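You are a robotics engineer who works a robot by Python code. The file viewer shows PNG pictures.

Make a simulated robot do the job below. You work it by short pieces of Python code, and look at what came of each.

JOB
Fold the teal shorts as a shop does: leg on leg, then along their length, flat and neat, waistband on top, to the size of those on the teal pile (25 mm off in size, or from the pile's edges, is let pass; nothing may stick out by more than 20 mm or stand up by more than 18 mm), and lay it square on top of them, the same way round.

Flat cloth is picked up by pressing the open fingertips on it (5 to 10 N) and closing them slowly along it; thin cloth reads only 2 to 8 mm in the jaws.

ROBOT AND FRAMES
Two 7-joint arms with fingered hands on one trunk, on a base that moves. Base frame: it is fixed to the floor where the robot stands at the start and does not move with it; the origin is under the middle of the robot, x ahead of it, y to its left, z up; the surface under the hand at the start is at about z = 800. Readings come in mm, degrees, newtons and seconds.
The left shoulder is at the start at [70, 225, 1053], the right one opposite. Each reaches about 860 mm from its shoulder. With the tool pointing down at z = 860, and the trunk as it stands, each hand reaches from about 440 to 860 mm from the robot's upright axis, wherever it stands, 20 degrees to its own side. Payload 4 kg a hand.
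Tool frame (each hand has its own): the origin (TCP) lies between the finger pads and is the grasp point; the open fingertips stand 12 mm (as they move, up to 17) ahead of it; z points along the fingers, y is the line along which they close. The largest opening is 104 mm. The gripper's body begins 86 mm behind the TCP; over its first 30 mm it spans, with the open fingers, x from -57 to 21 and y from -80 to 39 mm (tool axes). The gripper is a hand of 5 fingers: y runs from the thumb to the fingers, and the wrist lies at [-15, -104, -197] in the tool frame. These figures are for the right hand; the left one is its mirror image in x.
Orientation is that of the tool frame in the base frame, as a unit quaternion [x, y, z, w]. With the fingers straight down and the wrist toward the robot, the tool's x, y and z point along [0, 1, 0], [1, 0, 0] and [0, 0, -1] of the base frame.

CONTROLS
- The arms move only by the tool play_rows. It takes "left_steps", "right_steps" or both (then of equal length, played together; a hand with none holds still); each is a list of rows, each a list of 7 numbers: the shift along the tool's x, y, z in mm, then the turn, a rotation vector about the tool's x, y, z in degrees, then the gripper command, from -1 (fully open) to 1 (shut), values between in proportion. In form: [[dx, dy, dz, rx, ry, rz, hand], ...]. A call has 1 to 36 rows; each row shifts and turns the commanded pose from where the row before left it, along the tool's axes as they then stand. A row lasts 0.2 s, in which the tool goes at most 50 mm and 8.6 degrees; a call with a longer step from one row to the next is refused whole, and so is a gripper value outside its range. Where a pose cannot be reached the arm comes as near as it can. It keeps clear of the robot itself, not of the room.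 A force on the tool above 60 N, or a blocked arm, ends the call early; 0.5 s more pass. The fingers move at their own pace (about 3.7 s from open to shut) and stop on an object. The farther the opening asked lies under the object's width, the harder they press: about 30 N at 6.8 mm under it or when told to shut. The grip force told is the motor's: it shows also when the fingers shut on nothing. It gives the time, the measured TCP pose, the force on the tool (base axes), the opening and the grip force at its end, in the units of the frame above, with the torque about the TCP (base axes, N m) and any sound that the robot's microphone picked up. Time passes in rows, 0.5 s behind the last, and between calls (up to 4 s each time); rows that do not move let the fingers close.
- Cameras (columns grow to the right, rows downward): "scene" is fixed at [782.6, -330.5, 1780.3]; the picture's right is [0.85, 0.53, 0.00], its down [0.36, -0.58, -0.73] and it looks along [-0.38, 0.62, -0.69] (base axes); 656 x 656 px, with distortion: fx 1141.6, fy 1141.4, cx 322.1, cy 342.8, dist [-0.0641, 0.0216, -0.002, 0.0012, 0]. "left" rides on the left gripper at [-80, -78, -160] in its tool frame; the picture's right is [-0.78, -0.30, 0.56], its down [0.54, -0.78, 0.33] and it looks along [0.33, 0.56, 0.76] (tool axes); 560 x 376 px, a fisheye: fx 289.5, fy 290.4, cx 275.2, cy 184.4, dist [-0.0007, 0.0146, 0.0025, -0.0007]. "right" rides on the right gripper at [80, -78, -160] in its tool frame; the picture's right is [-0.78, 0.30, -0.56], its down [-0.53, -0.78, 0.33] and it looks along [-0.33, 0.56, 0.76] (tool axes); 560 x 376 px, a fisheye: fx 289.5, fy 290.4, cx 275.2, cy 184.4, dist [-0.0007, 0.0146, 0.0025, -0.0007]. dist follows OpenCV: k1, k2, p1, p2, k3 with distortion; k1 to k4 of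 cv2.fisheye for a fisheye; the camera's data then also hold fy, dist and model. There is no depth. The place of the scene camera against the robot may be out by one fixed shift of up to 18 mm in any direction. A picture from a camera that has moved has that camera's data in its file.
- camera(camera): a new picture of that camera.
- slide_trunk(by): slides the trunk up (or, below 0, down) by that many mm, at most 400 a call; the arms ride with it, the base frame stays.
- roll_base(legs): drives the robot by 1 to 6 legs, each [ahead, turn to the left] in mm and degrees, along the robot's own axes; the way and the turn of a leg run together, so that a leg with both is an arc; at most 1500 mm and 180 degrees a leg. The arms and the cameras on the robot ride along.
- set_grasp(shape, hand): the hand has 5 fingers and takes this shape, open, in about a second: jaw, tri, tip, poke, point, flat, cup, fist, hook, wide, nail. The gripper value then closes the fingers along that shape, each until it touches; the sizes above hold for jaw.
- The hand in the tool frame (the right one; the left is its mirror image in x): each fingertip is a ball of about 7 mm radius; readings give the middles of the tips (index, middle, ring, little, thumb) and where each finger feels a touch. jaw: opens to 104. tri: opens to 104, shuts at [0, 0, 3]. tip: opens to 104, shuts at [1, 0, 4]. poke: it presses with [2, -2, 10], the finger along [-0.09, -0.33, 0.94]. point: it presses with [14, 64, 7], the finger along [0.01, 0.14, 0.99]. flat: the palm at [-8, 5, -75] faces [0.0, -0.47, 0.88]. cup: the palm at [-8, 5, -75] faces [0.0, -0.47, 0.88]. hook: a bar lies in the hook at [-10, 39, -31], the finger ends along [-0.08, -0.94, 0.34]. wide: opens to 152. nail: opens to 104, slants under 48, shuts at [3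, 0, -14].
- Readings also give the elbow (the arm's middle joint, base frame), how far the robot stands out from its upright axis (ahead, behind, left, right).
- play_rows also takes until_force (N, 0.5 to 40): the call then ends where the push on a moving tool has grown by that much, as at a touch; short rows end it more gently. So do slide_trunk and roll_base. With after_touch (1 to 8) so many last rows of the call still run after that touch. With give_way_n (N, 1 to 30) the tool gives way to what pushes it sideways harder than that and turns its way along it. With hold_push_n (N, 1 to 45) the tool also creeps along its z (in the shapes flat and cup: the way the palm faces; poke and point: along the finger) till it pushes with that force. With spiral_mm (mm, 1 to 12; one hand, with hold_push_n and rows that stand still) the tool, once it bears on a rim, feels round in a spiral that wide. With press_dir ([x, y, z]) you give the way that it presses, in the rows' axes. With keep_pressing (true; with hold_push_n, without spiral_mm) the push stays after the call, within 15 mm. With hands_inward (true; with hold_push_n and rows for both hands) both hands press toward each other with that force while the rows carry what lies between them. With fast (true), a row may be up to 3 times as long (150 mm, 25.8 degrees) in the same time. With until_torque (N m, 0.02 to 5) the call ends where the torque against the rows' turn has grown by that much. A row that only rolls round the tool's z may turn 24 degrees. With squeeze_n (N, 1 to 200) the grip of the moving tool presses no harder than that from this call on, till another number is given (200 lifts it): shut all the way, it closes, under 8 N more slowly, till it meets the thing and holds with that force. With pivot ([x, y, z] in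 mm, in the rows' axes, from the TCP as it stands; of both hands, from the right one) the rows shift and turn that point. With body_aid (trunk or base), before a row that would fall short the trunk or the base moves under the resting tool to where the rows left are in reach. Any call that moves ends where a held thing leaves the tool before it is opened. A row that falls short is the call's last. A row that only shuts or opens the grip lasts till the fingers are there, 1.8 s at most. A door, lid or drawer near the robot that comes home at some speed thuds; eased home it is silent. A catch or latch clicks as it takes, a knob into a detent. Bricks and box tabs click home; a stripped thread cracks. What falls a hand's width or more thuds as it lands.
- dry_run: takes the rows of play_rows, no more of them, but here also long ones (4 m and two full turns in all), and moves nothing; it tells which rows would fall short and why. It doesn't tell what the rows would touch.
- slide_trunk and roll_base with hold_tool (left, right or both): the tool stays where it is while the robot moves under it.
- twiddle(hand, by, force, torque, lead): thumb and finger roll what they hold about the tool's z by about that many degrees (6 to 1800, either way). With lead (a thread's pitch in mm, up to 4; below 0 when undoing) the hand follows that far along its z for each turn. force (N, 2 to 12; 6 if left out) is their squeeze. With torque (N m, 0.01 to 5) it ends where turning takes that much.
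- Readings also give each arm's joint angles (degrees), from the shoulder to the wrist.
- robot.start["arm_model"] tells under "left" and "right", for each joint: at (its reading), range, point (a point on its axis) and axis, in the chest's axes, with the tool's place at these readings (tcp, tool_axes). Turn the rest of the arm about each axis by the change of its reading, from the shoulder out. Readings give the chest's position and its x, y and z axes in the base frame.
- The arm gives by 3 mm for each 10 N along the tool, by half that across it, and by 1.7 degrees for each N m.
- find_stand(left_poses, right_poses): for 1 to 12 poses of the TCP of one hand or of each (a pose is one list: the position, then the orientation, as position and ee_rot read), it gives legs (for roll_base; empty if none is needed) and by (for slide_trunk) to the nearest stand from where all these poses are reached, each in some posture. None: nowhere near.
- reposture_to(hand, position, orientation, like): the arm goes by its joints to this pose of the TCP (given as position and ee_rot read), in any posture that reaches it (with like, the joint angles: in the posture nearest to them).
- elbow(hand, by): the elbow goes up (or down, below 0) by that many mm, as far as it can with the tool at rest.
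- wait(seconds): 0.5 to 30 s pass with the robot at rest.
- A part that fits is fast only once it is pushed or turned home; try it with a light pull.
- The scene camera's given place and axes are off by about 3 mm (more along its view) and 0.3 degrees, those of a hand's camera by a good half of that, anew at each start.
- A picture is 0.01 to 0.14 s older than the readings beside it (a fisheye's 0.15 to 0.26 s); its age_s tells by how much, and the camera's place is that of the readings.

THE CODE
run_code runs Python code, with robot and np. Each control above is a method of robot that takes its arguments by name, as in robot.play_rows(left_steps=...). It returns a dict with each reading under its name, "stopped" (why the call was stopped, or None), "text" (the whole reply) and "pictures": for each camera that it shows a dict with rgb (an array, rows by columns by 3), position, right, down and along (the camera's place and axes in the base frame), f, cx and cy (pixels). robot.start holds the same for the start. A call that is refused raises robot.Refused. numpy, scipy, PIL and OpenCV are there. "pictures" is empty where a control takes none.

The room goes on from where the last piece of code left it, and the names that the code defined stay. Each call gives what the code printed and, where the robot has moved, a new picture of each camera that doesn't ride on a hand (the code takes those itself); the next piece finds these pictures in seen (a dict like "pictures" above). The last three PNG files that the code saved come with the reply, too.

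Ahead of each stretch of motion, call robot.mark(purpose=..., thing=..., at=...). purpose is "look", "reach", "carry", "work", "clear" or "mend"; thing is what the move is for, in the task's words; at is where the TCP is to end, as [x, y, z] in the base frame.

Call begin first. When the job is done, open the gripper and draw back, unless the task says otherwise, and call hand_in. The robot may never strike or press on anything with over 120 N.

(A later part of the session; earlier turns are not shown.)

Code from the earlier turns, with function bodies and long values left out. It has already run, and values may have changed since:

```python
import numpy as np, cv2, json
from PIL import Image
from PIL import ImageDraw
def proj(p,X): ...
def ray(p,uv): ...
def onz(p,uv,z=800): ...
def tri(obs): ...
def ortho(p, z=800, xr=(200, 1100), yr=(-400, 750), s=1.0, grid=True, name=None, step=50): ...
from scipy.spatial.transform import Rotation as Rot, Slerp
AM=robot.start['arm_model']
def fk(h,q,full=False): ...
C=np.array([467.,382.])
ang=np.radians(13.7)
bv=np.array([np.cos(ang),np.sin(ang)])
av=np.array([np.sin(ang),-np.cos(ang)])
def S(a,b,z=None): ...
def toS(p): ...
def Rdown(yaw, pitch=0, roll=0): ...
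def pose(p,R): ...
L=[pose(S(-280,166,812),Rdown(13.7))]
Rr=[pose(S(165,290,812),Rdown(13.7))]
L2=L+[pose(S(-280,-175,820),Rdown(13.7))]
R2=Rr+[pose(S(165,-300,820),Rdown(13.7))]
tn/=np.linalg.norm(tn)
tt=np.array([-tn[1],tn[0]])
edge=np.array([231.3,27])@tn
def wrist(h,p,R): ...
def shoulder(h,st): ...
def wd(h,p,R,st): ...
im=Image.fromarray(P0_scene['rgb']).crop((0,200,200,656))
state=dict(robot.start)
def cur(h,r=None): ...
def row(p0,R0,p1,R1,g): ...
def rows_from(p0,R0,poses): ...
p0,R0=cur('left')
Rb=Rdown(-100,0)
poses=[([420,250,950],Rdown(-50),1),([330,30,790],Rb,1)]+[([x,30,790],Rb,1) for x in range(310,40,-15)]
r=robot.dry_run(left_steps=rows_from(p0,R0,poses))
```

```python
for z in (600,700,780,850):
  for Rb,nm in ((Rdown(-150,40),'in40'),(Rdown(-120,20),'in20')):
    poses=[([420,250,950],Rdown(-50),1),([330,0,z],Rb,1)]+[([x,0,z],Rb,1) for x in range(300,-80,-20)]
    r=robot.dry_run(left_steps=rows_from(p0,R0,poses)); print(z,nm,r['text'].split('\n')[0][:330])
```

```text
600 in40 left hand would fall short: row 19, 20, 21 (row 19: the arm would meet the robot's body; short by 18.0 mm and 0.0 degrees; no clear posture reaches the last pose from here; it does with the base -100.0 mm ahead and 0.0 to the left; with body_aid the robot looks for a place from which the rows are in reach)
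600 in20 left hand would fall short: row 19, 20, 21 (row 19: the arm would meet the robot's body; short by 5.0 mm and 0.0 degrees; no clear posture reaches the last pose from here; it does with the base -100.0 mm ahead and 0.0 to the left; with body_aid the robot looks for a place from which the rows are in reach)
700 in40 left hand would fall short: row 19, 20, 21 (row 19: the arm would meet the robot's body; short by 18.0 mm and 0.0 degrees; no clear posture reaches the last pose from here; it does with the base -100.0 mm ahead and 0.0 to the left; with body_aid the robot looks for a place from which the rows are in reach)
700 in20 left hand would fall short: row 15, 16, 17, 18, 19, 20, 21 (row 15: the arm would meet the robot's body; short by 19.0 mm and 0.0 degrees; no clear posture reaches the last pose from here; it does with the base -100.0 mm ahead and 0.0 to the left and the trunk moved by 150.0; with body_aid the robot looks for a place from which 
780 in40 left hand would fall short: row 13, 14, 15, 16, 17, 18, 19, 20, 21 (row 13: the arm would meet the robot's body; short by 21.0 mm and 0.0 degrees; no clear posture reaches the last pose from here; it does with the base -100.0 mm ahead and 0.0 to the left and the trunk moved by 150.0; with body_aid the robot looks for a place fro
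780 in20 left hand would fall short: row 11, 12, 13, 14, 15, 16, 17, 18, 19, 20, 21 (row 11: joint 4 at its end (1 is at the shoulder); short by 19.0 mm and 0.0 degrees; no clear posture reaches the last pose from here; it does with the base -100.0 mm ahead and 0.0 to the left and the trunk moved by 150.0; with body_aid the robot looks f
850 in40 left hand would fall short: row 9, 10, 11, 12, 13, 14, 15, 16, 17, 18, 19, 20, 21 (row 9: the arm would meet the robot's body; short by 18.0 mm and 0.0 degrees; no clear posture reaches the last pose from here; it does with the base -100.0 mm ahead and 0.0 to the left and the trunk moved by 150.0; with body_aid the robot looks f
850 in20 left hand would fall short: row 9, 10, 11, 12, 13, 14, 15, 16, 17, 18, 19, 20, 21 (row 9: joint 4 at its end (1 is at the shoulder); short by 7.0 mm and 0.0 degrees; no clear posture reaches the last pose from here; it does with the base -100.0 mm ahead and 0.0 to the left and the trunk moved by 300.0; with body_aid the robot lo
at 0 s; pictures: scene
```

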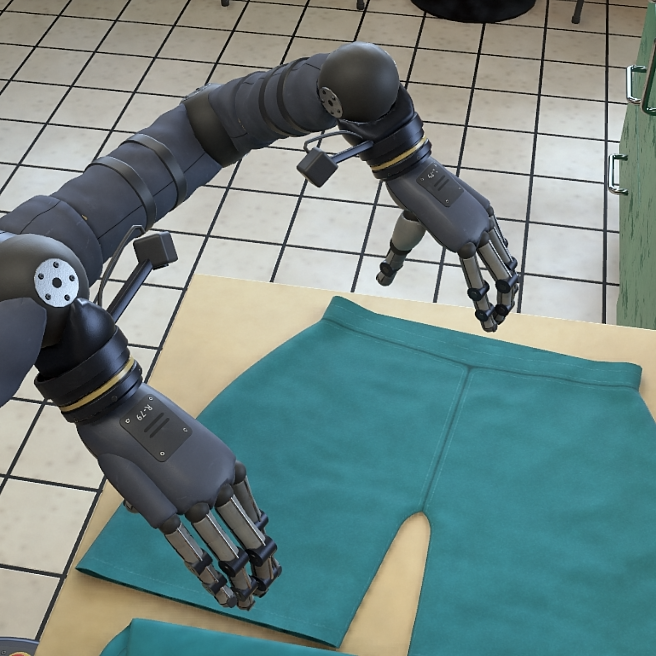

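```python
im=Image.fromarray(P0_left['rgb']).crop((100,230,330,376)); im.resize((im.width*5,im.height*5),Image.BICUBIC).save('z1.png')
im=Image.fromarray(P0_right['rgb']).crop((260,20,400,376)); im.resize((im.width*4,im.height*4),Image.BICUBIC).save('z2.png')
im=Image.fromarray(P0_scene['rgb']).crop((540,0,656,400)); im.resize((im.width*3,im.height*3),Image.BICUBIC).save('z3.png')
for uv in [(440,748),(478,716),(340,628),(425,628),(300,690)]:
    print(uv,[onz(P0_left,np.array(uv)/2,z).round() for z in (0,400,800)])
for uv in [(617,325),(620,200),(645,10)]:
    print(uv,[onz(P0_scene,uv,z).round() for z in (0,400,800,1000)])
```

```text
(440, 748) [array([ 382., 1609.,    0.]), array([ 373., 1196.,  400.]), array([363., 783., 800.])]
(478, 716) [array([ 441., 1439.,    0.]), array([ 412., 1083.,  400.]), array([383., 726., 800.])]
(340, 628) [array([ 844., 1945.,    0.]), array([ 681., 1420.,  400.]), array([517., 895., 800.])]
(425, 628) [array([ 729., 1547.,    0.]), array([ 604., 1155.,  400.]), array([479., 762., 800.])]
(300, 690) [array([ 689., 2258.,    0.]), array([ 577., 1629.,  400.]), array([ 466., 1000.,  800.])]
(617, 325) [array([ 333., 1681.,    0.]), array([ 434., 1229.,  400.]), array([535., 777., 800.]), array([ 586.,  551., 1000.])]
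(620, 200) [array([ 160., 2146.,    0.]), array([ 300., 1590.,  400.]), array([ 440., 1033.,  800.]), array([ 510.,  755., 1000.])]
(645, 10) [array([-157., 3201.,    0.]), array([  54., 2408.,  400.]), array([ 265., 1614.,  800.]), array([ 371., 1217., 1000.])]
at 0 s; pictures: z1.png, z2.png, z3.png
```

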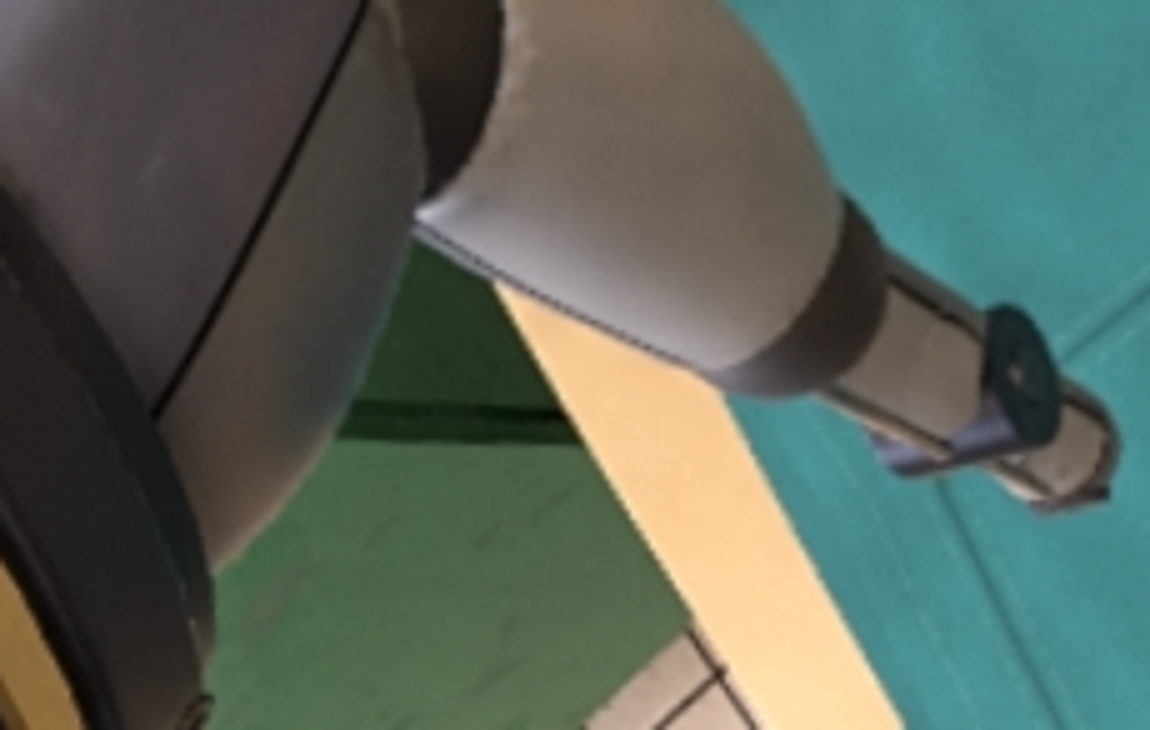

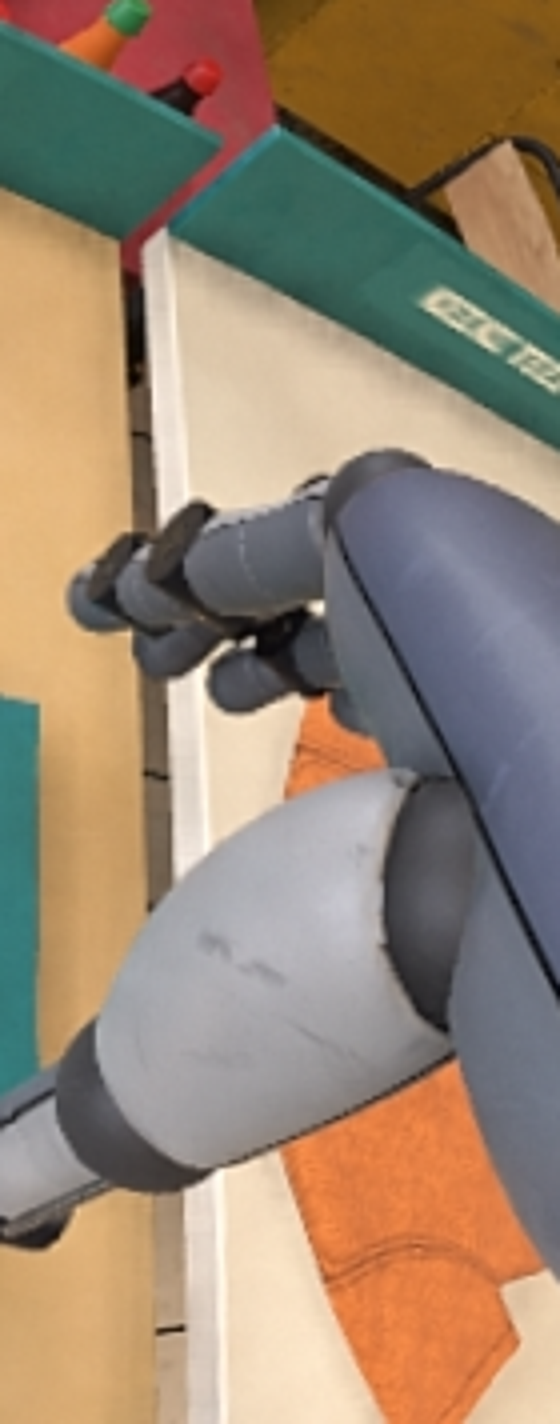

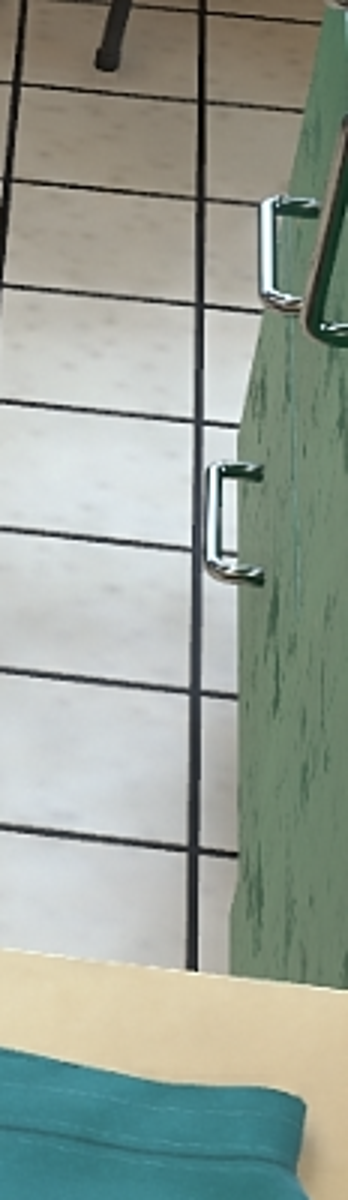

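```python
print(S(152,-483), S(-280,166), S(160,290))
robot.mark(purpose="reach",thing="teal shorts",at=[float(v) for v in S(160,290,812)])
state=robot.roll_base(legs=[[0,74]]); print(state['text'])
def snap(cs=('left','right'),tag='',scale=2):
    out={}
    for c in cs:
        p=robot.camera(camera=c)['pictures'][c]; out[c]=p
        im=Image.fromarray(p['rgb']); im.resize((im.width*scale,im.height*scale),Image.LANCZOS).save(f'{c}{tag}.png')
    return out
P1=snap(('scene','left','right'))
```

```text
[ 33.74117324 119.93170921] [561.96247302 693.34888585] [786.64334817 295.23520316]
time: 3.7
left_position: [-305.1, 542.2, 1041.6]
left_ee_rot: [0.145, 0.989, 0.0, 0.0]
left_ft_force: [0.1, 0.2, 0.6]
left_moment: [-0.08, 0.01, -0.01]
left_gripper_width: 103.7
left_grip_force: 0.1
left_shape: jaw
left_fingertips: [[-6.0, 58.2, 3.4], [11.6, 59.3, 3.2], [27.6, 60.0, -0.6], [43.4, 57.4, -18.1], [-0.7, -59.1, 2.7]]
left_joint angles: [10.1, 89.8, 26.0, 110.9, 89.4, -89.2, 20.8]
left_elbow: [-506.0, 243.0, 1064.0]
right_position: [71.3, 435.5, 1101.9]
right_ee_rot: [0.147, 0.989, 0.0, 0.002]
right_ft_force: [0.2, -0.4, 0.2]
right_moment: [0.05, -0.06, 0.0]
right_gripper_width: 103.7
right_grip_force: 0.1
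right_shape: jaw
right_fingertips: [[5.8, 57.3, 2.7], [-11.1, 59.3, 3.6], [-27.6, 58.6, 0.1], [-43.0, 56.8, -18.8], [0.0, -59.0, 2.1]]
right_joint angles: [127.0, 10.1, -83.3, 98.3, -89.0, 96.9, -91.8]
right_elbow: [348.0, 241.0, 1253.0]
trunk travel left (down, up): [-548.0, 392.0]
robot x, y, heading: [-2.5, 2.9, 73.2]
stands out: [510.0, 270.0, 620.0, 320.0]
chest position: [0.3, 0.3, 1053.3]
chest axes: [[0.2887, 0.9574, -0.0003], [-0.9574, 0.2887, 0.0002], [0.0002, 0.0002, 1.0]]
at 4 s; pictures: scene, scene.png, left.png, right.png
```

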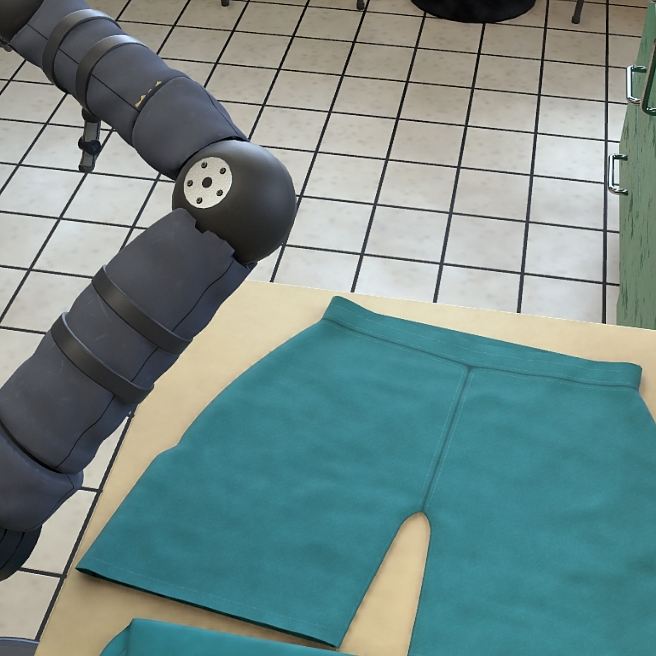

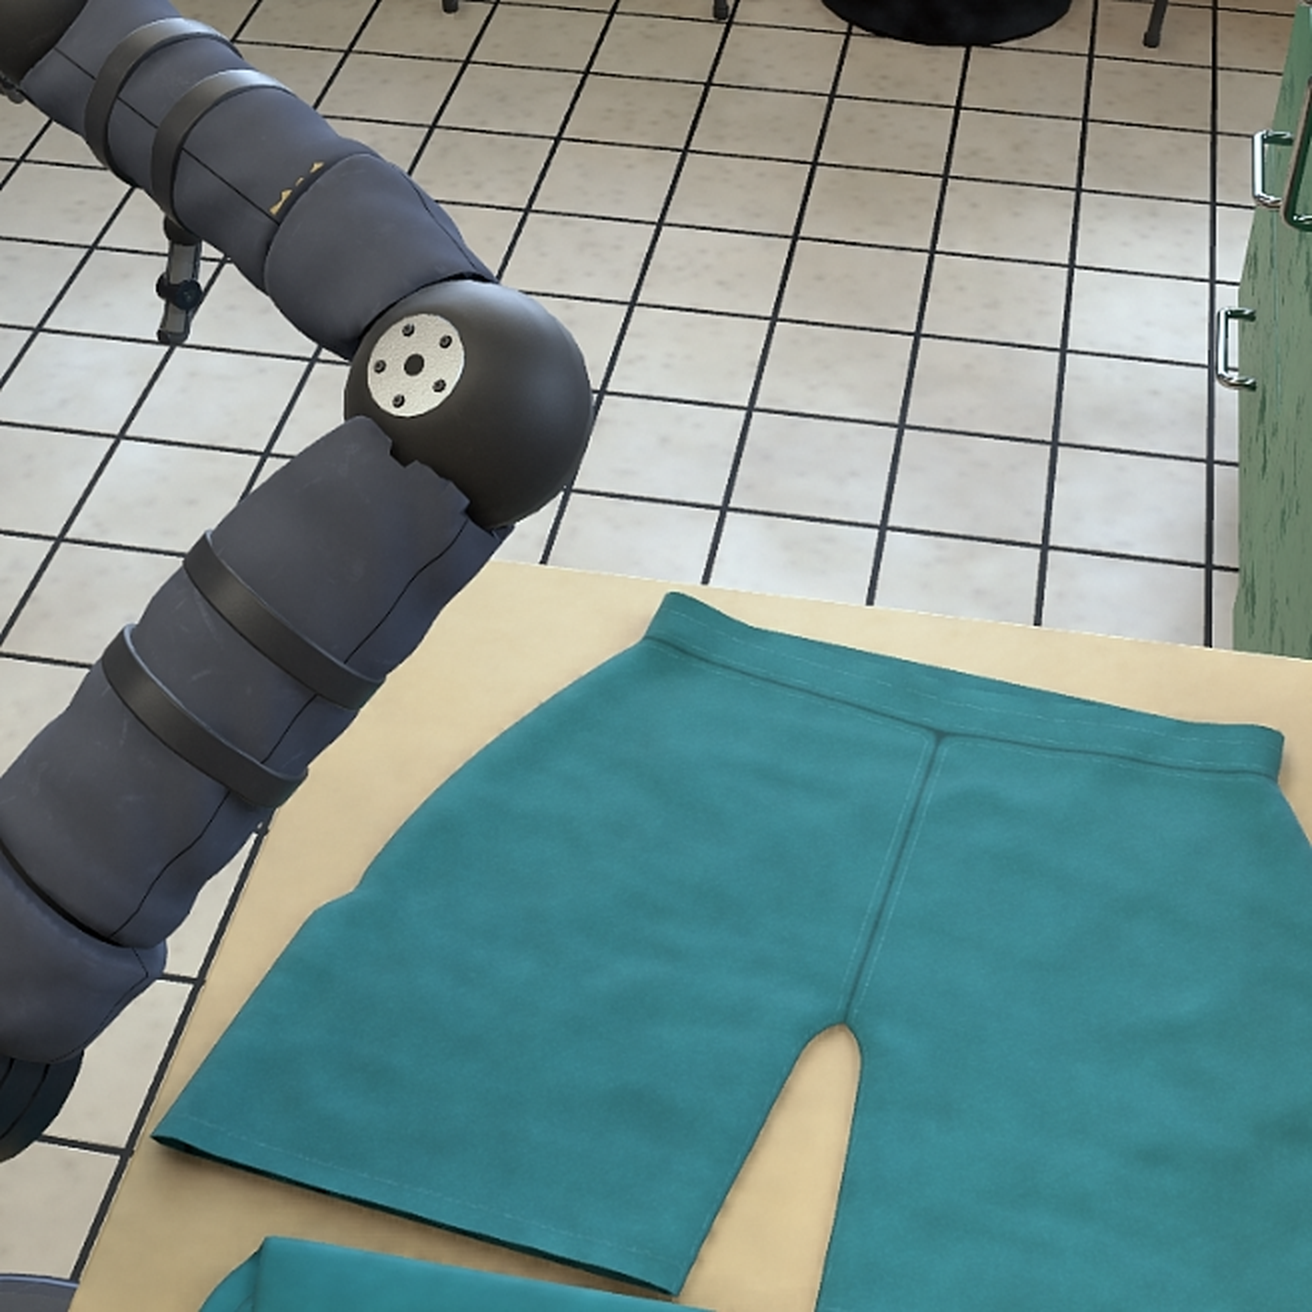

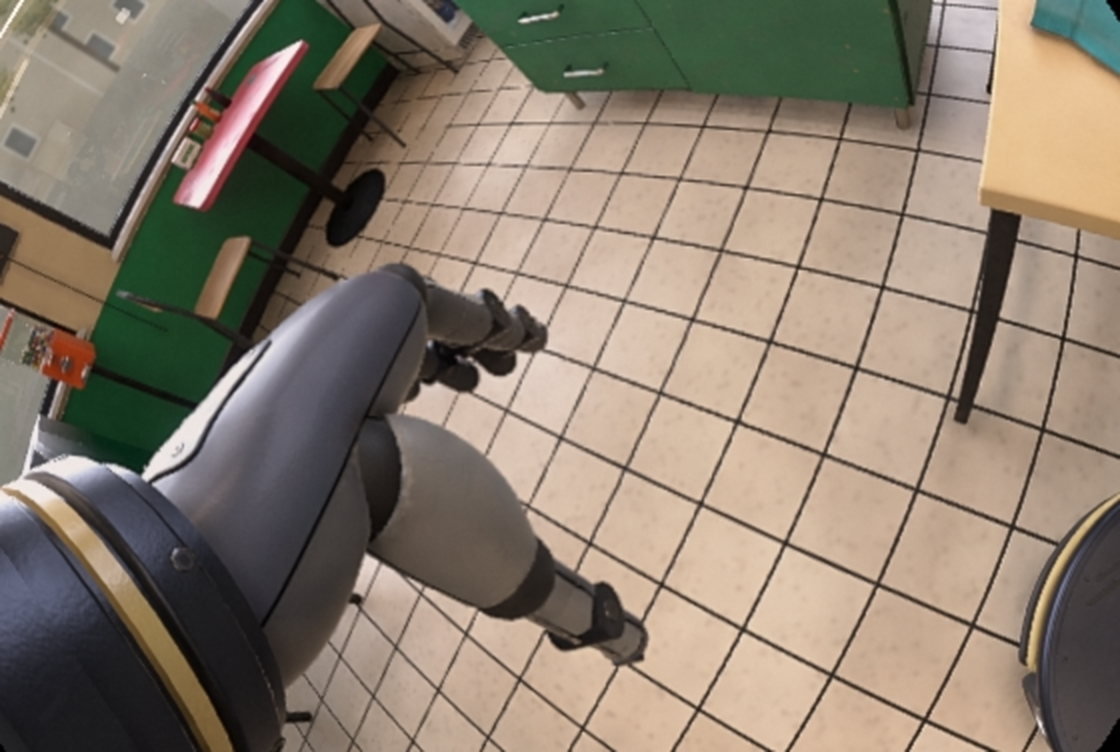

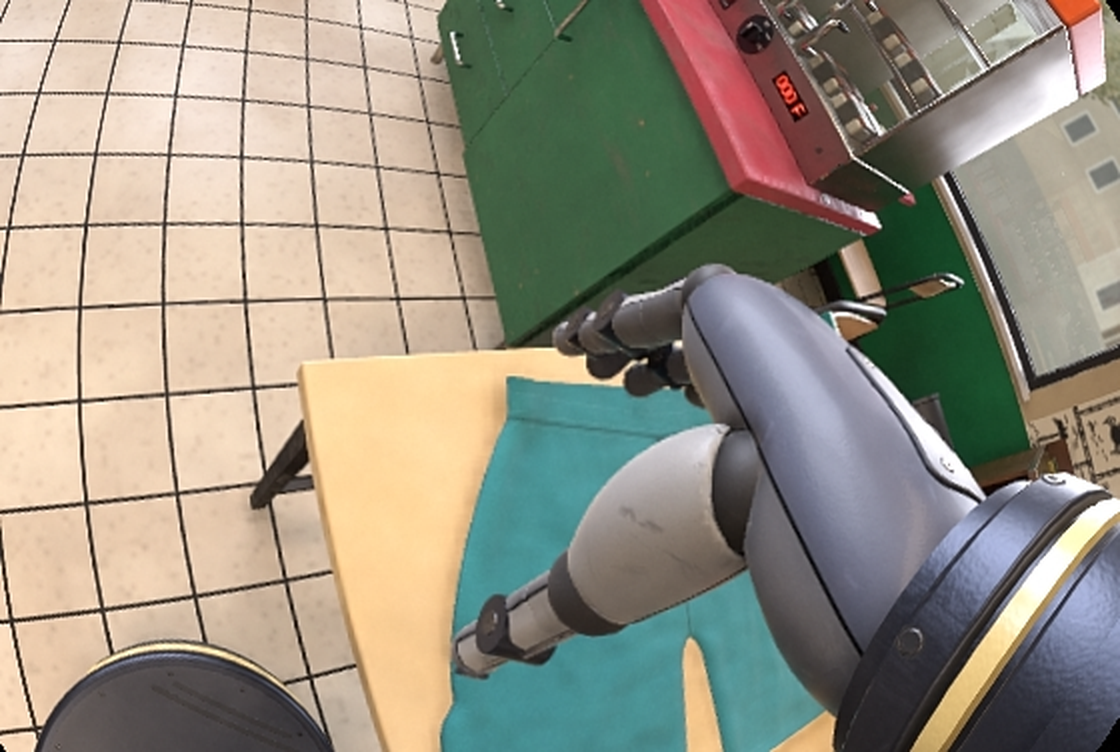

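```python
print(onz(P1['left'],(481,210),0),onz(P1['right'],(128,252),0))
state=robot.roll_base(legs=[[123,0],[0,-42]]); print(state['text'])
P2=snap(('scene','left','right'))
```

```text
[ 57.7797752  565.52145849   0.        ] [ 68.29680774 563.49019637   0.        ]
time: 7.0
left_position: [182.8, 725.9, 1041.0]
left_ee_rot: [0.498, 0.867, 0.0, 0.0]
left_ft_force: [0.4, -0.4, -0.1]
left_moment: [0.0, 0.05, 0.06]
left_gripper_width: 103.7
left_grip_force: 0.1
left_shape: jaw
left_fingertips: [[-6.0, 58.2, 3.4], [11.6, 59.3, 3.2], [27.6, 60.0, -0.6], [43.4, 57.4, -18.1], [-0.7, -59.1, 2.7]]
left_joint angles: [10.1, 89.8, 25.9, 110.9, 89.5, -89.1, 20.9]
left_elbow: [-168.0, 644.0, 1064.0]
right_position: [384.9, 391.7, 1101.7]
right_ee_rot: [0.499, 0.866, -0.001, 0.002]
right_ft_force: [0.1, -0.5, 1.1]
right_moment: [0.02, 0.03, 0.12]
right_gripper_width: 103.7
right_grip_force: 0.0
right_shape: jaw
right_fingertips: [[5.8, 57.3, 2.7], [-11.1, 59.3, 3.6], [-27.6, 58.6, 0.1], [-43.0, 56.8, -18.8], [0.0, -59.0, 2.1]]
right_joint angles: [127.0, 10.1, -83.3, 98.2, -89.1, 96.8, -91.8]
right_elbow: [455.0, 60.0, 1253.0]
trunk travel left (down, up): [-548.0, 392.0]
robot x, y, heading: [38.9, 120.8, 30.2]
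stands out: [510.0, 270.0, 620.0, 320.0]
chest position: [36.2, 121.3, 1053.3]
chest axes: [[0.8641, 0.5033, 0.0], [-0.5033, 0.8641, -0.0008], [-0.0004, 0.0007, 1.0]]
at 7 s; pictures: scene, scene.png, left.png, right.png
```

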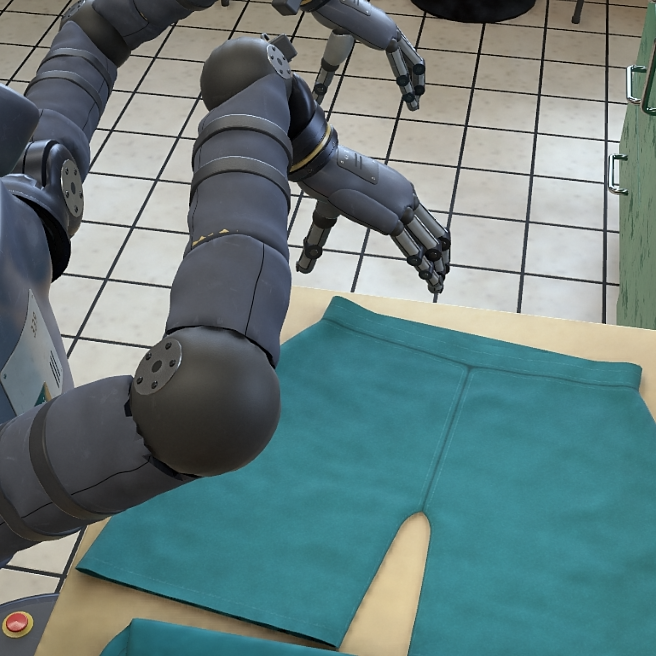

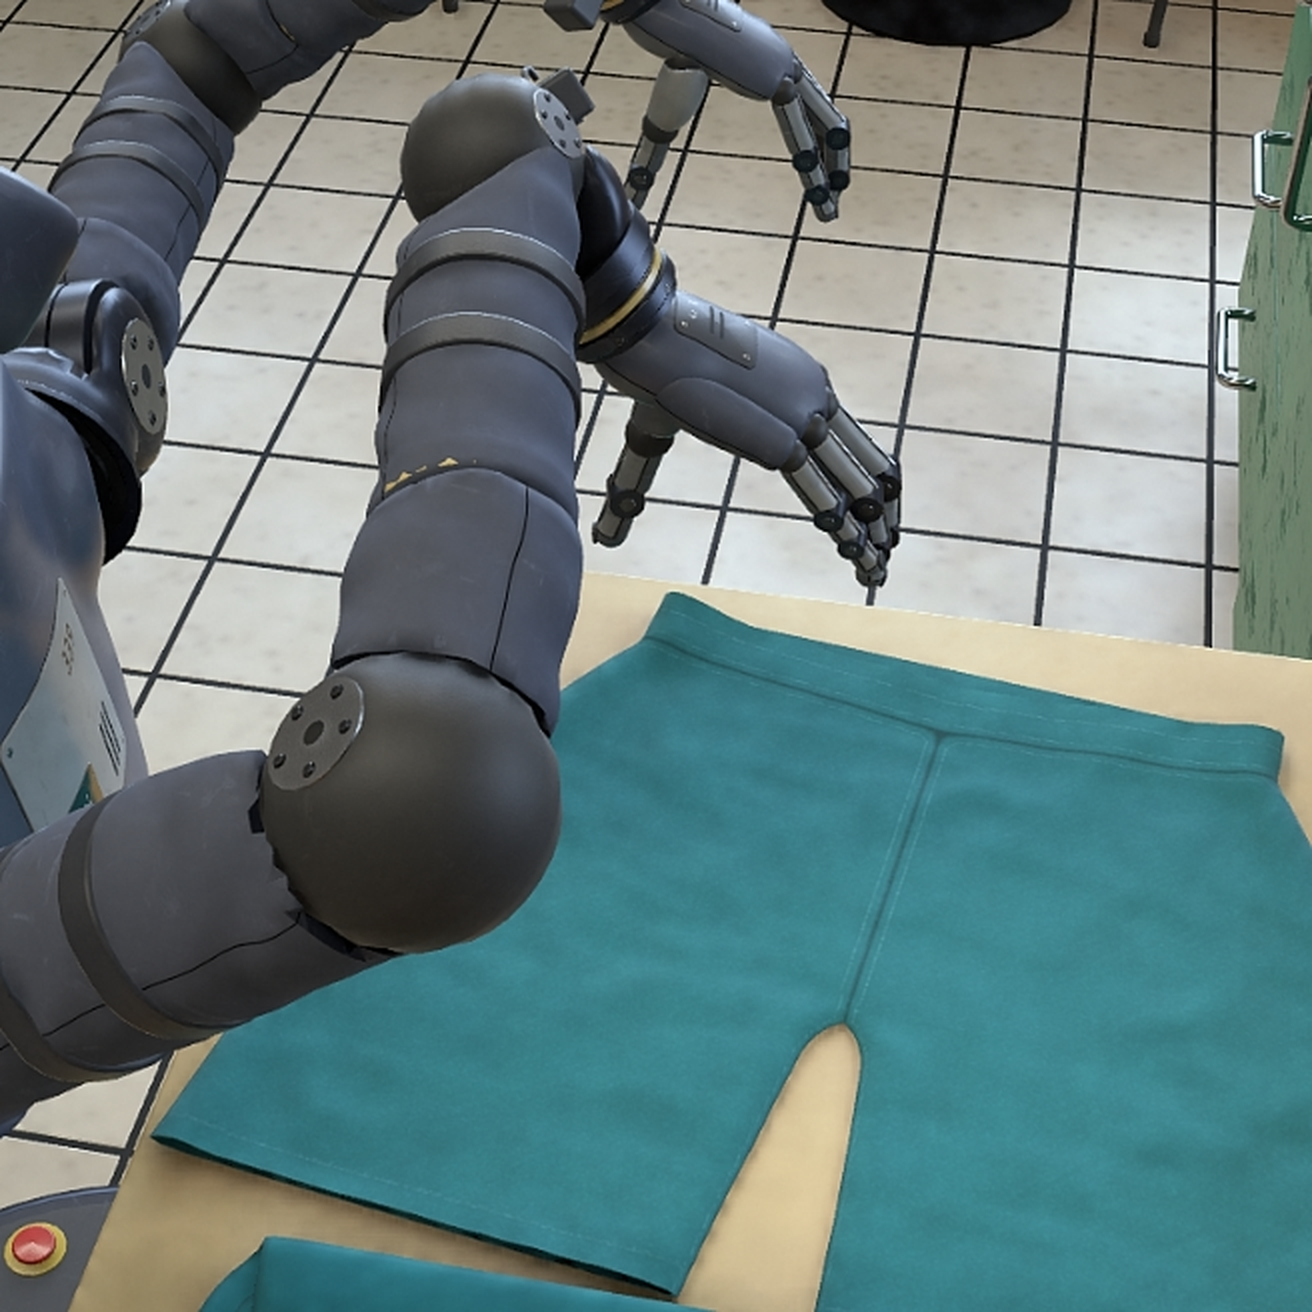

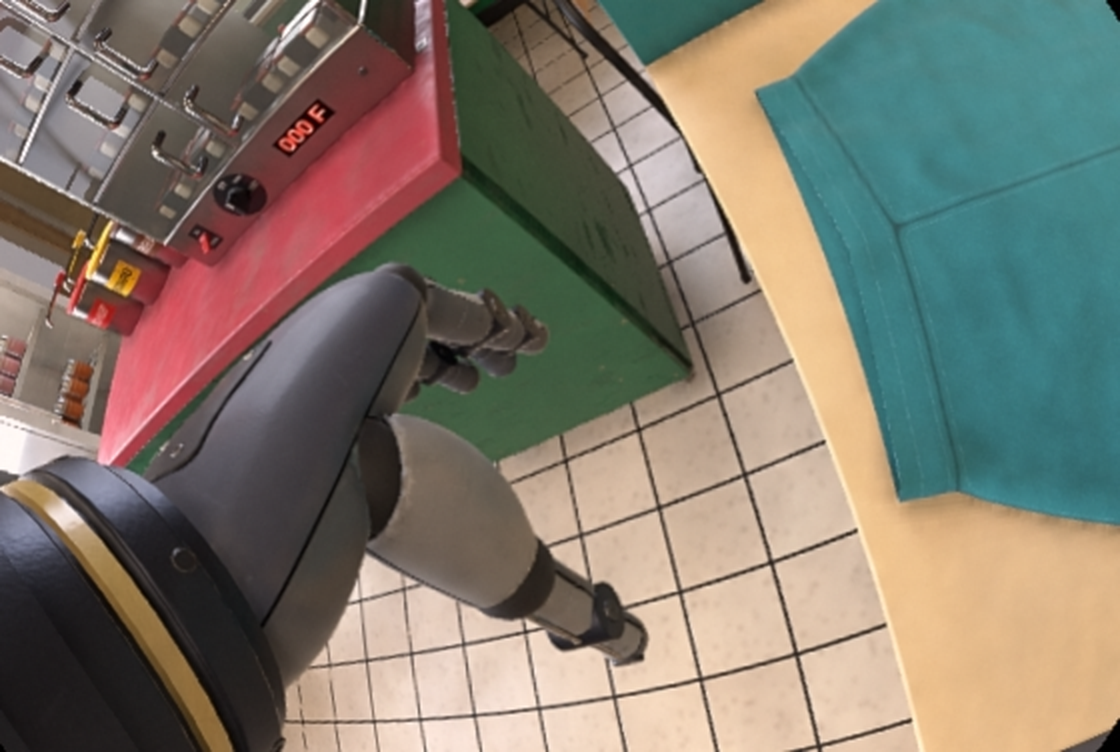

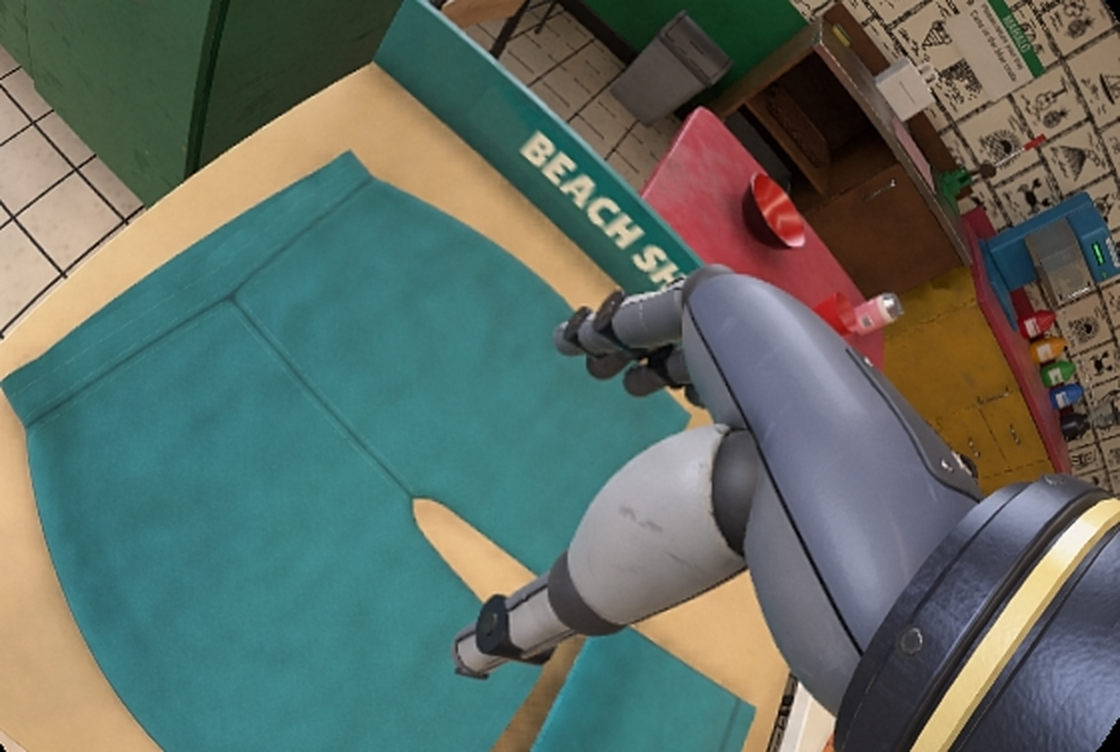

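```python
def orthoF(p,z=803,ar=(-380,560),br=(-400,420),s=1.2,name=None,step=50,F=None,pts=None,poly=None):
    O,A,B=F or (C,av,bv)
    H=int((br[1]-br[0])*s);W=int((ar[1]-ar[0])*s)
    bs=br[1]-(np.arange(H)+.5)/s; as_=ar[0]+(np.arange(W)+.5)/s
    XY=O+as_[None,:,None]*A+bs[:,None,None]*B
    X=np.concatenate([XY,np.full((H,W,1),z)],-1)
    uv=proj(p,X).astype(np.float32)
    img=cv2.remap(p['rgb'],uv[...,0],uv[...,1],cv2.INTER_CUBIC)
    im=Image.fromarray(img); d=ImageDraw.Draw(im,'RGBA')
    if step:
      for b in range(int(np.ceil(br[0]/step)*step),br[1],step):
        v=(br[1]-b)*s; d.line([(0,v),(W,v)],fill=(255,255,255,55)); d.text((2,v),str(b),fill=(255,255,0,255))
      for a in range(int(np.ceil(ar[0]/step)*step),ar[1],step):
        u=(a-ar[0])*s; d.line([(u,0),(u,H)],fill=(255,255,255,55)); d.text((u+1,2),str(a),fill=(255,255,0,255))
    for a,b in (pts or []):
        u=(a-ar[0])*s;v=(br[1]-b)*s; d.ellipse([u-3,v-3,u+3,v+3],outline=(255,0,0,255))
    for pl in (poly or []):
        d.line([((a-ar[0])*s,(br[1]-b)*s) for a,b in pl],fill=(255,60,60,200))
    if name: im.save(name)
    return im
def T(n,obs):
    X,e=tri([(p,np.array(uv)/2-0.25) for p,uv in obs]); print(n,X.round(1),toS(X),e); return X
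T('waist far',[(P2['left'],(755,91)),(P2['right'],(351,150)),(P2['scene'],(1283,732))])
T('waist near',[(P2['left'],(899,502)),(P2['right'],(1,382)),(P2['scene'],(668,592)),(P1['right'],(507,377))])
T('waist seam c',[(P2['left'],(899,226)),(P2['right'],(233,296)),(P2['scene'],(937,737))])
T('crotch',[(P2['right'],(414,498)),(P2['scene'],(846,1022)),(P0_left,(806,443)),(P0_right,(24,294))])
T('pile far left',[(P2['right'],(629,627)),(P0_left,(946,200)),(P0_right,(260,325))])
T('pile far right',[(P2['right'],(755,707)),(P0_left,(1055,2)),(P0_right,(540,393))])
T('sign top left',[(P2['right'],(375,62)),(P2['left'],(645,66))])
orthoF(P1['scene'],name='a.png'); orthoF(P2['right'],name='b.png'); orthoF(P2['left'],name='c.png',ar=(-400,0),br=(-300,350),s=1.6)
```

```text
waist far [589.6 715.6 805.7] [-295.1  198.1] [0.9, 1.3, 0.7]
waist near [207.2 618.8 813. ] [-291.6 -196.3] [3.1, 1.0, 1.8, 3.5]
waist seam c [411.3 605.9 802.9] [-230.7   -1.1] [1.1, 1.6, 2.6]
crotch [467.1 382.4 800.2] [-0.3  0.2] [0.5, 0.8, 2.1, 1.8]
pile far left [541.6 192.7 852.6] [201.6  27.6] [12.3, 14.4, 2.9]
pile far right [654.6 -58.8 816.1] [472.7  77.9] [2.7, 2.8, 0.2]
sign top left [695.9 848.1 791.4] [-398.7  332.8] [0.8, 0.8]
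at 7 s; pictures: a.png, b.png, c.png
```

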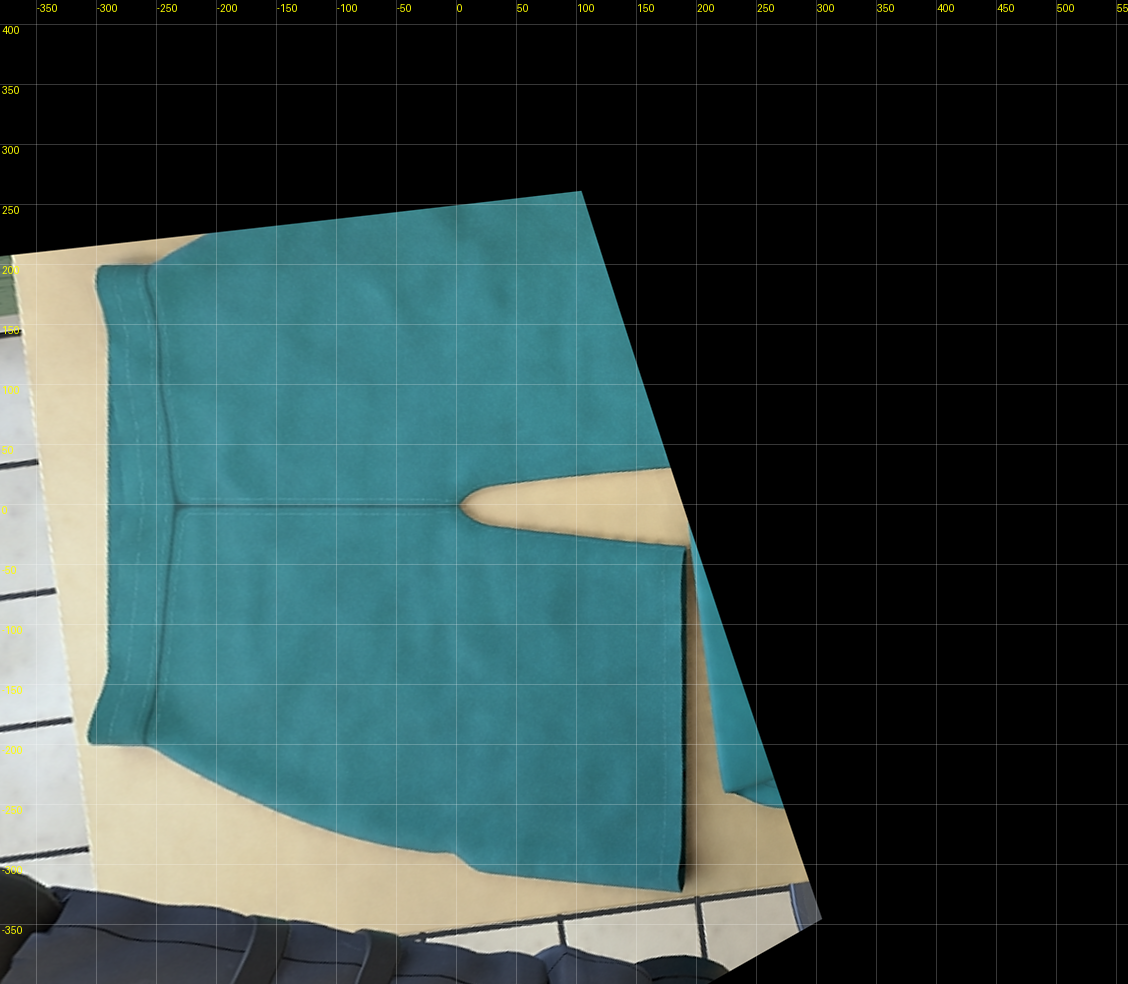

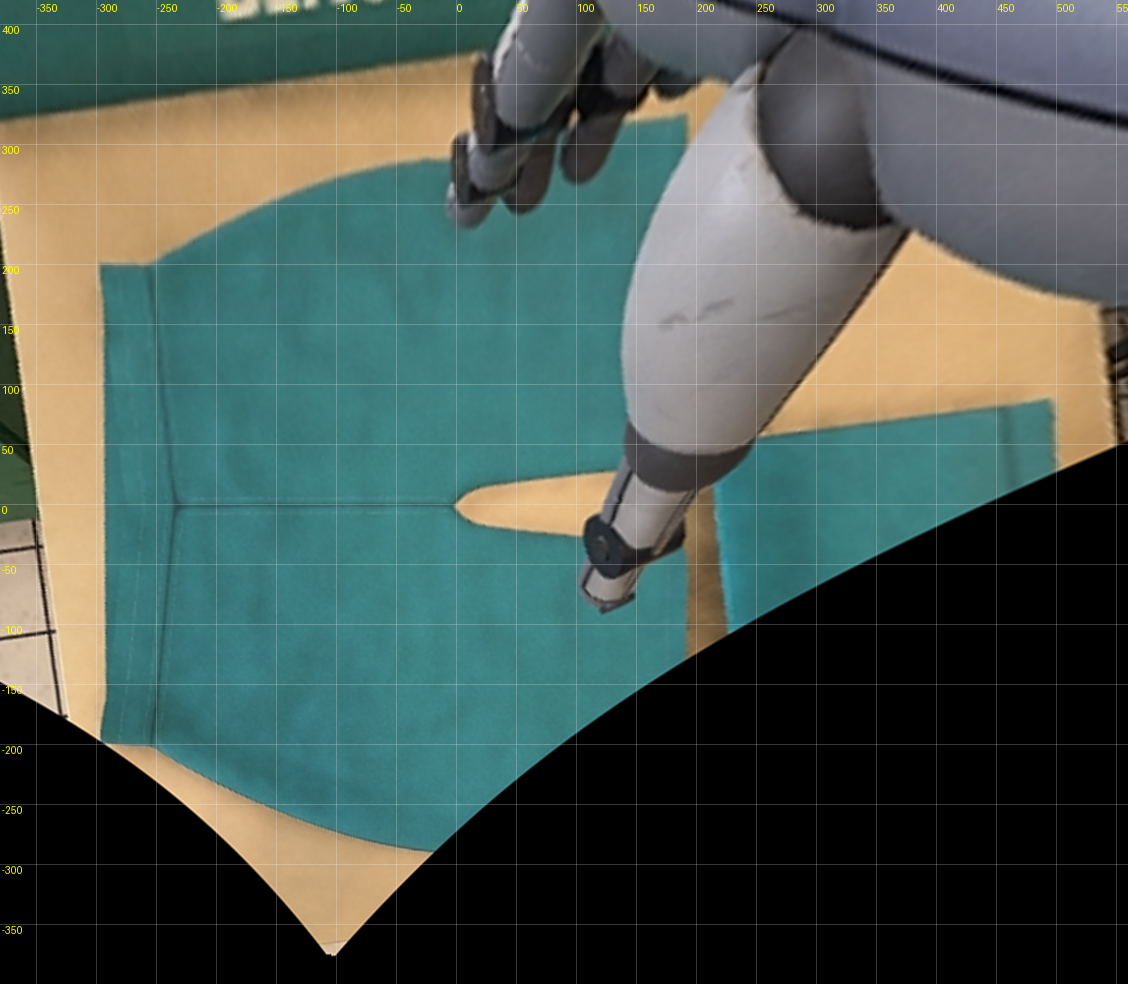

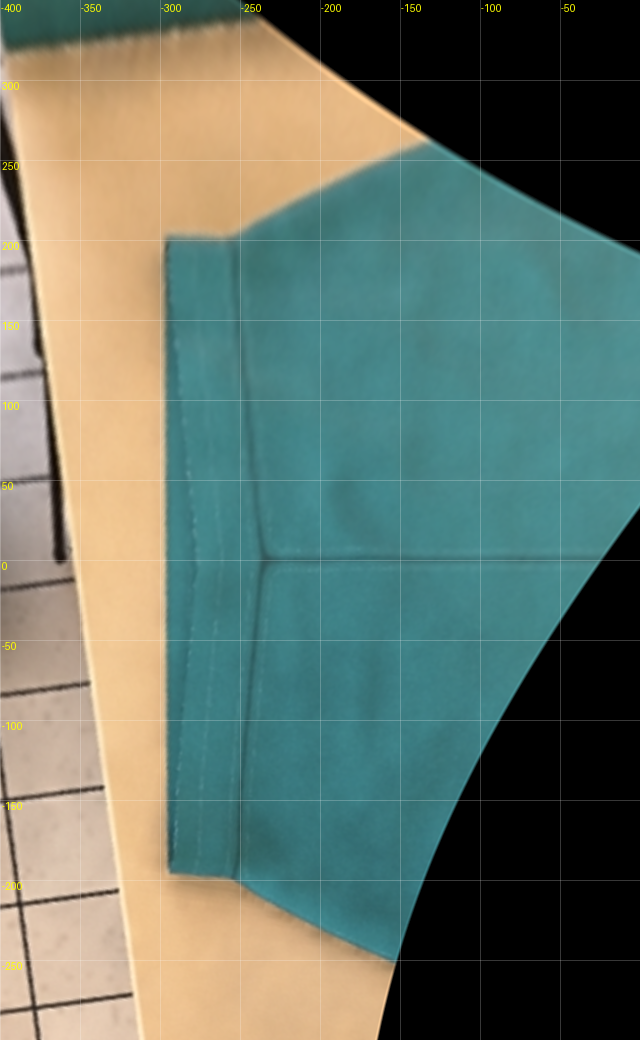

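```python
from scipy.interpolate import CubicSpline, PchipInterpolator
YB=13.7
def gw(w): return float(np.clip(1-w/52.,-1,1))
def path(h,wps,n,ease=True,start=None,g0=None):
    """wps: list of (p,R,g); smooth curve through them, n rows, spaced by a blended length"""
    p0,R0=start or cur(h)
    if g0 is None: g0=gw(state[h+'_gripper_width'])
    Ps=np.array([p0]+[w[0] for w in wps],float); Rs=Rot.from_matrix(np.array([R0]+[w[1] for w in wps])); gs=[g0]+[w[2] for w in wps]
    d=np.linalg.norm(np.diff(Ps,axis=0),axis=1); an=np.degrees((Rs[:-1].inv()*Rs[1:]).magnitude())
    t=np.r_[0,np.cumsum(np.maximum(np.maximum(d,an*5.5),1e-3))]; t/=t[-1]
    u=np.arange(1,n+1)/n
    if ease:
        v=np.minimum(1,np.minimum((np.arange(n)+1)/2.5,(n-np.arange(n))/3.)); u=np.cumsum(v)/v.sum()
    u=np.clip(u,0,1)
    P=PchipInterpolator(t,Ps)(u); R=Slerp(t,Rs)(u).as_matrix(); G=np.interp(u,t,gs)
    return [(P[i],R[i],float(G[i])) for i in range(n)]
def mkrows(h,poses,start=None):
    p0,R0=start or cur(h); return rows_from(p0,R0,poses)
def chk(rows):
    r=np.array(rows); return round(np.linalg.norm(r[:,:3],axis=1).max(),1),round(np.linalg.norm(r[:,3:6],axis=1).max(),1)
def short(r):
    out=[f"t={r['time']} stopped={r['stopped']}"]
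    for h in ('left','right'):
        p=r[h+'_position']; R=Rot.from_quat(r[h+'_ee_rot']).as_matrix()
        out.append(f"{h}: S={toS(p)} z={p[2]} toolz={R[:,2].round(2)} yaw={np.degrees(np.arctan2(R[1,1],R[0,1])):.1f} F={r[h+'_ft_force']} w={r[h+'_gripper_width']} gf={r[h+'_grip_force']} q={r[h+'_joint angles']} el={r[h+'_elbow']}")
    out.append(f"base {r['robot x, y, heading']} chest z {r['chest position'][2]}")
    known=('time','left_','right_','trunk travel','robot x','stands out','chest')
    for l in r['text'].split('\n'):
        if not l.startswith(known) or 'touch' in l or 'fingertips' in l: out.append('  '+l)
    return '\n'.join(out)
W1=50
pl=path('left',[(S(-275,60,960),Rdown(20),gw(70)),(S(-272,166,865),Rdown(YB),gw(W1))],15)
pr=path('right',[(S(110,190,960),Rdown(18),gw(70)),(S(165,290,865),Rdown(YB),gw(W1))],15)
rl,rr=mkrows('left',pl),mkrows('right',pr); print(chk(rl),chk(rr))
ext_l=[row(*pl[-1][:2],S(-272,166,815),Rdown(YB),0)]; ext_r=[row(*pr[-1][:2],S(165,290,815),Rdown(YB),0)]
print(robot.dry_run(left_steps=rl+ext_l,right_steps=rr+ext_r)['text'])
```

```text
(np.float64(36.2), np.float64(1.5)) (np.float64(37.3), np.float64(1.3))
left hand would fall short: row 13, 14, 15, 16 (row 13: joint 1, 2 at its end (1 is at the shoulder); short by 8.0 mm and 0.0 degrees; another posture of the arm reaches the last pose; with body_aid the robot looks for a place from which the rows are in reach)
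left fingertips at the last pose, as now bent (base frame): [[622.0, 693.0, 813.0], [619.0, 710.0, 812.0], [616.0, 726.0, 816.0], [610.0, 740.0, 835.0], [507.0, 671.0, 814.0]]
right fingertips at the last pose, as now bent (base frame): [[843.0, 309.0, 812.0], [848.0, 293.0, 811.0], [852.0, 277.0, 815.0], [854.0, 262.0, 834.0], [731.0, 276.0, 813.0]]
at 7 s; pictures: scene
```

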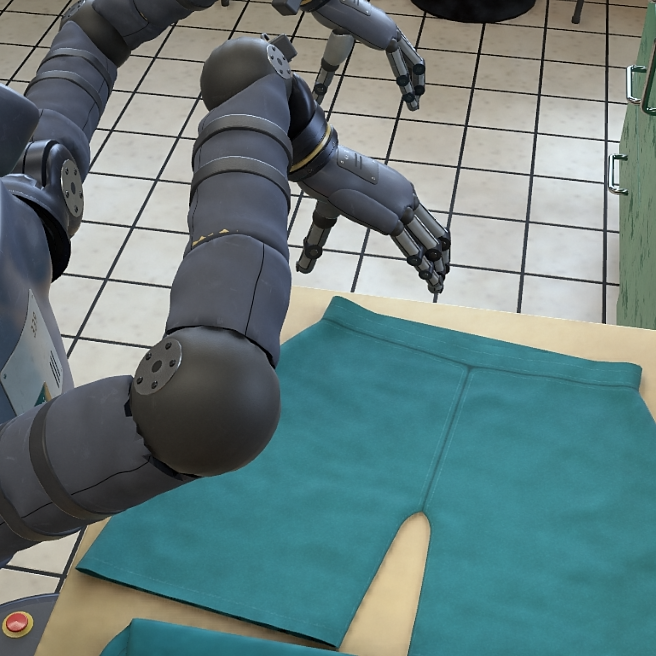

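```python
print(toS(state['left_position']))
tests={
 'down first':[(S(-385,-170,930),Rdown(28),0),(S(-300,20,890),Rdown(20),0)],
 'down more':[(S(-385,-190,900),Rdown(28),0),(S(-300,20,880),Rdown(20),0)],
 'inward':[(S(-320,-180,960),Rdown(28),0),(S(-280,20,900),Rdown(20),0)],
 'pitch':[(S(-370,-130,960),Rdown(28,20),0),(S(-290,60,900),Rdown(20,15),0)],
 'pitch2':[(S(-370,-130,980),Rdown(28,30),0),(S(-290,80,920),Rdown(20,25),0)],
 'straight':[],
}
for k,w in tests.items():
    pl=path('left',w+[(S(-272,166,865),Rdown(YB),gw(W1))],17)
    rl=mkrows('left',pl); ext_l=[row(*pl[-1][:2],S(-272,166,815),Rdown(YB),0)]
    print(k,chk(rl),robot.dry_run(left_steps=rl+ext_l)['text'].split('\n')[0][:200])
```

```text
[-401.4 -194.7]
down first (np.float64(37.2), np.float64(1.3)) every row is in reach
down more (np.float64(43.8), np.float64(1.4)) every row is in reach
inward (np.float64(36.3), np.float64(1.3)) left hand would fall short: row 15, 16, 17, 18 (row 15: joint 1, 2 at its end (1 is at the shoulder); short by 4.0 mm and 0.0 degrees; another posture of the arm reaches the last pose; with body_aid t
pitch (np.float64(30.4), np.float64(5.2)) every row is in reach
pitch2 (np.float64(40.3), np.float64(6.5)) every row is in reach
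straight (np.float64(27.7), np.float64(1.1)) left hand would fall short: row 15, 16, 17, 18 (row 15: joint 1, 2 at its end (1 is at the shoulder); short by 9.0 mm and 0.0 degrees; another posture of the arm reaches the last pose; with body_aid t
at 7 s; pictures: scene
```

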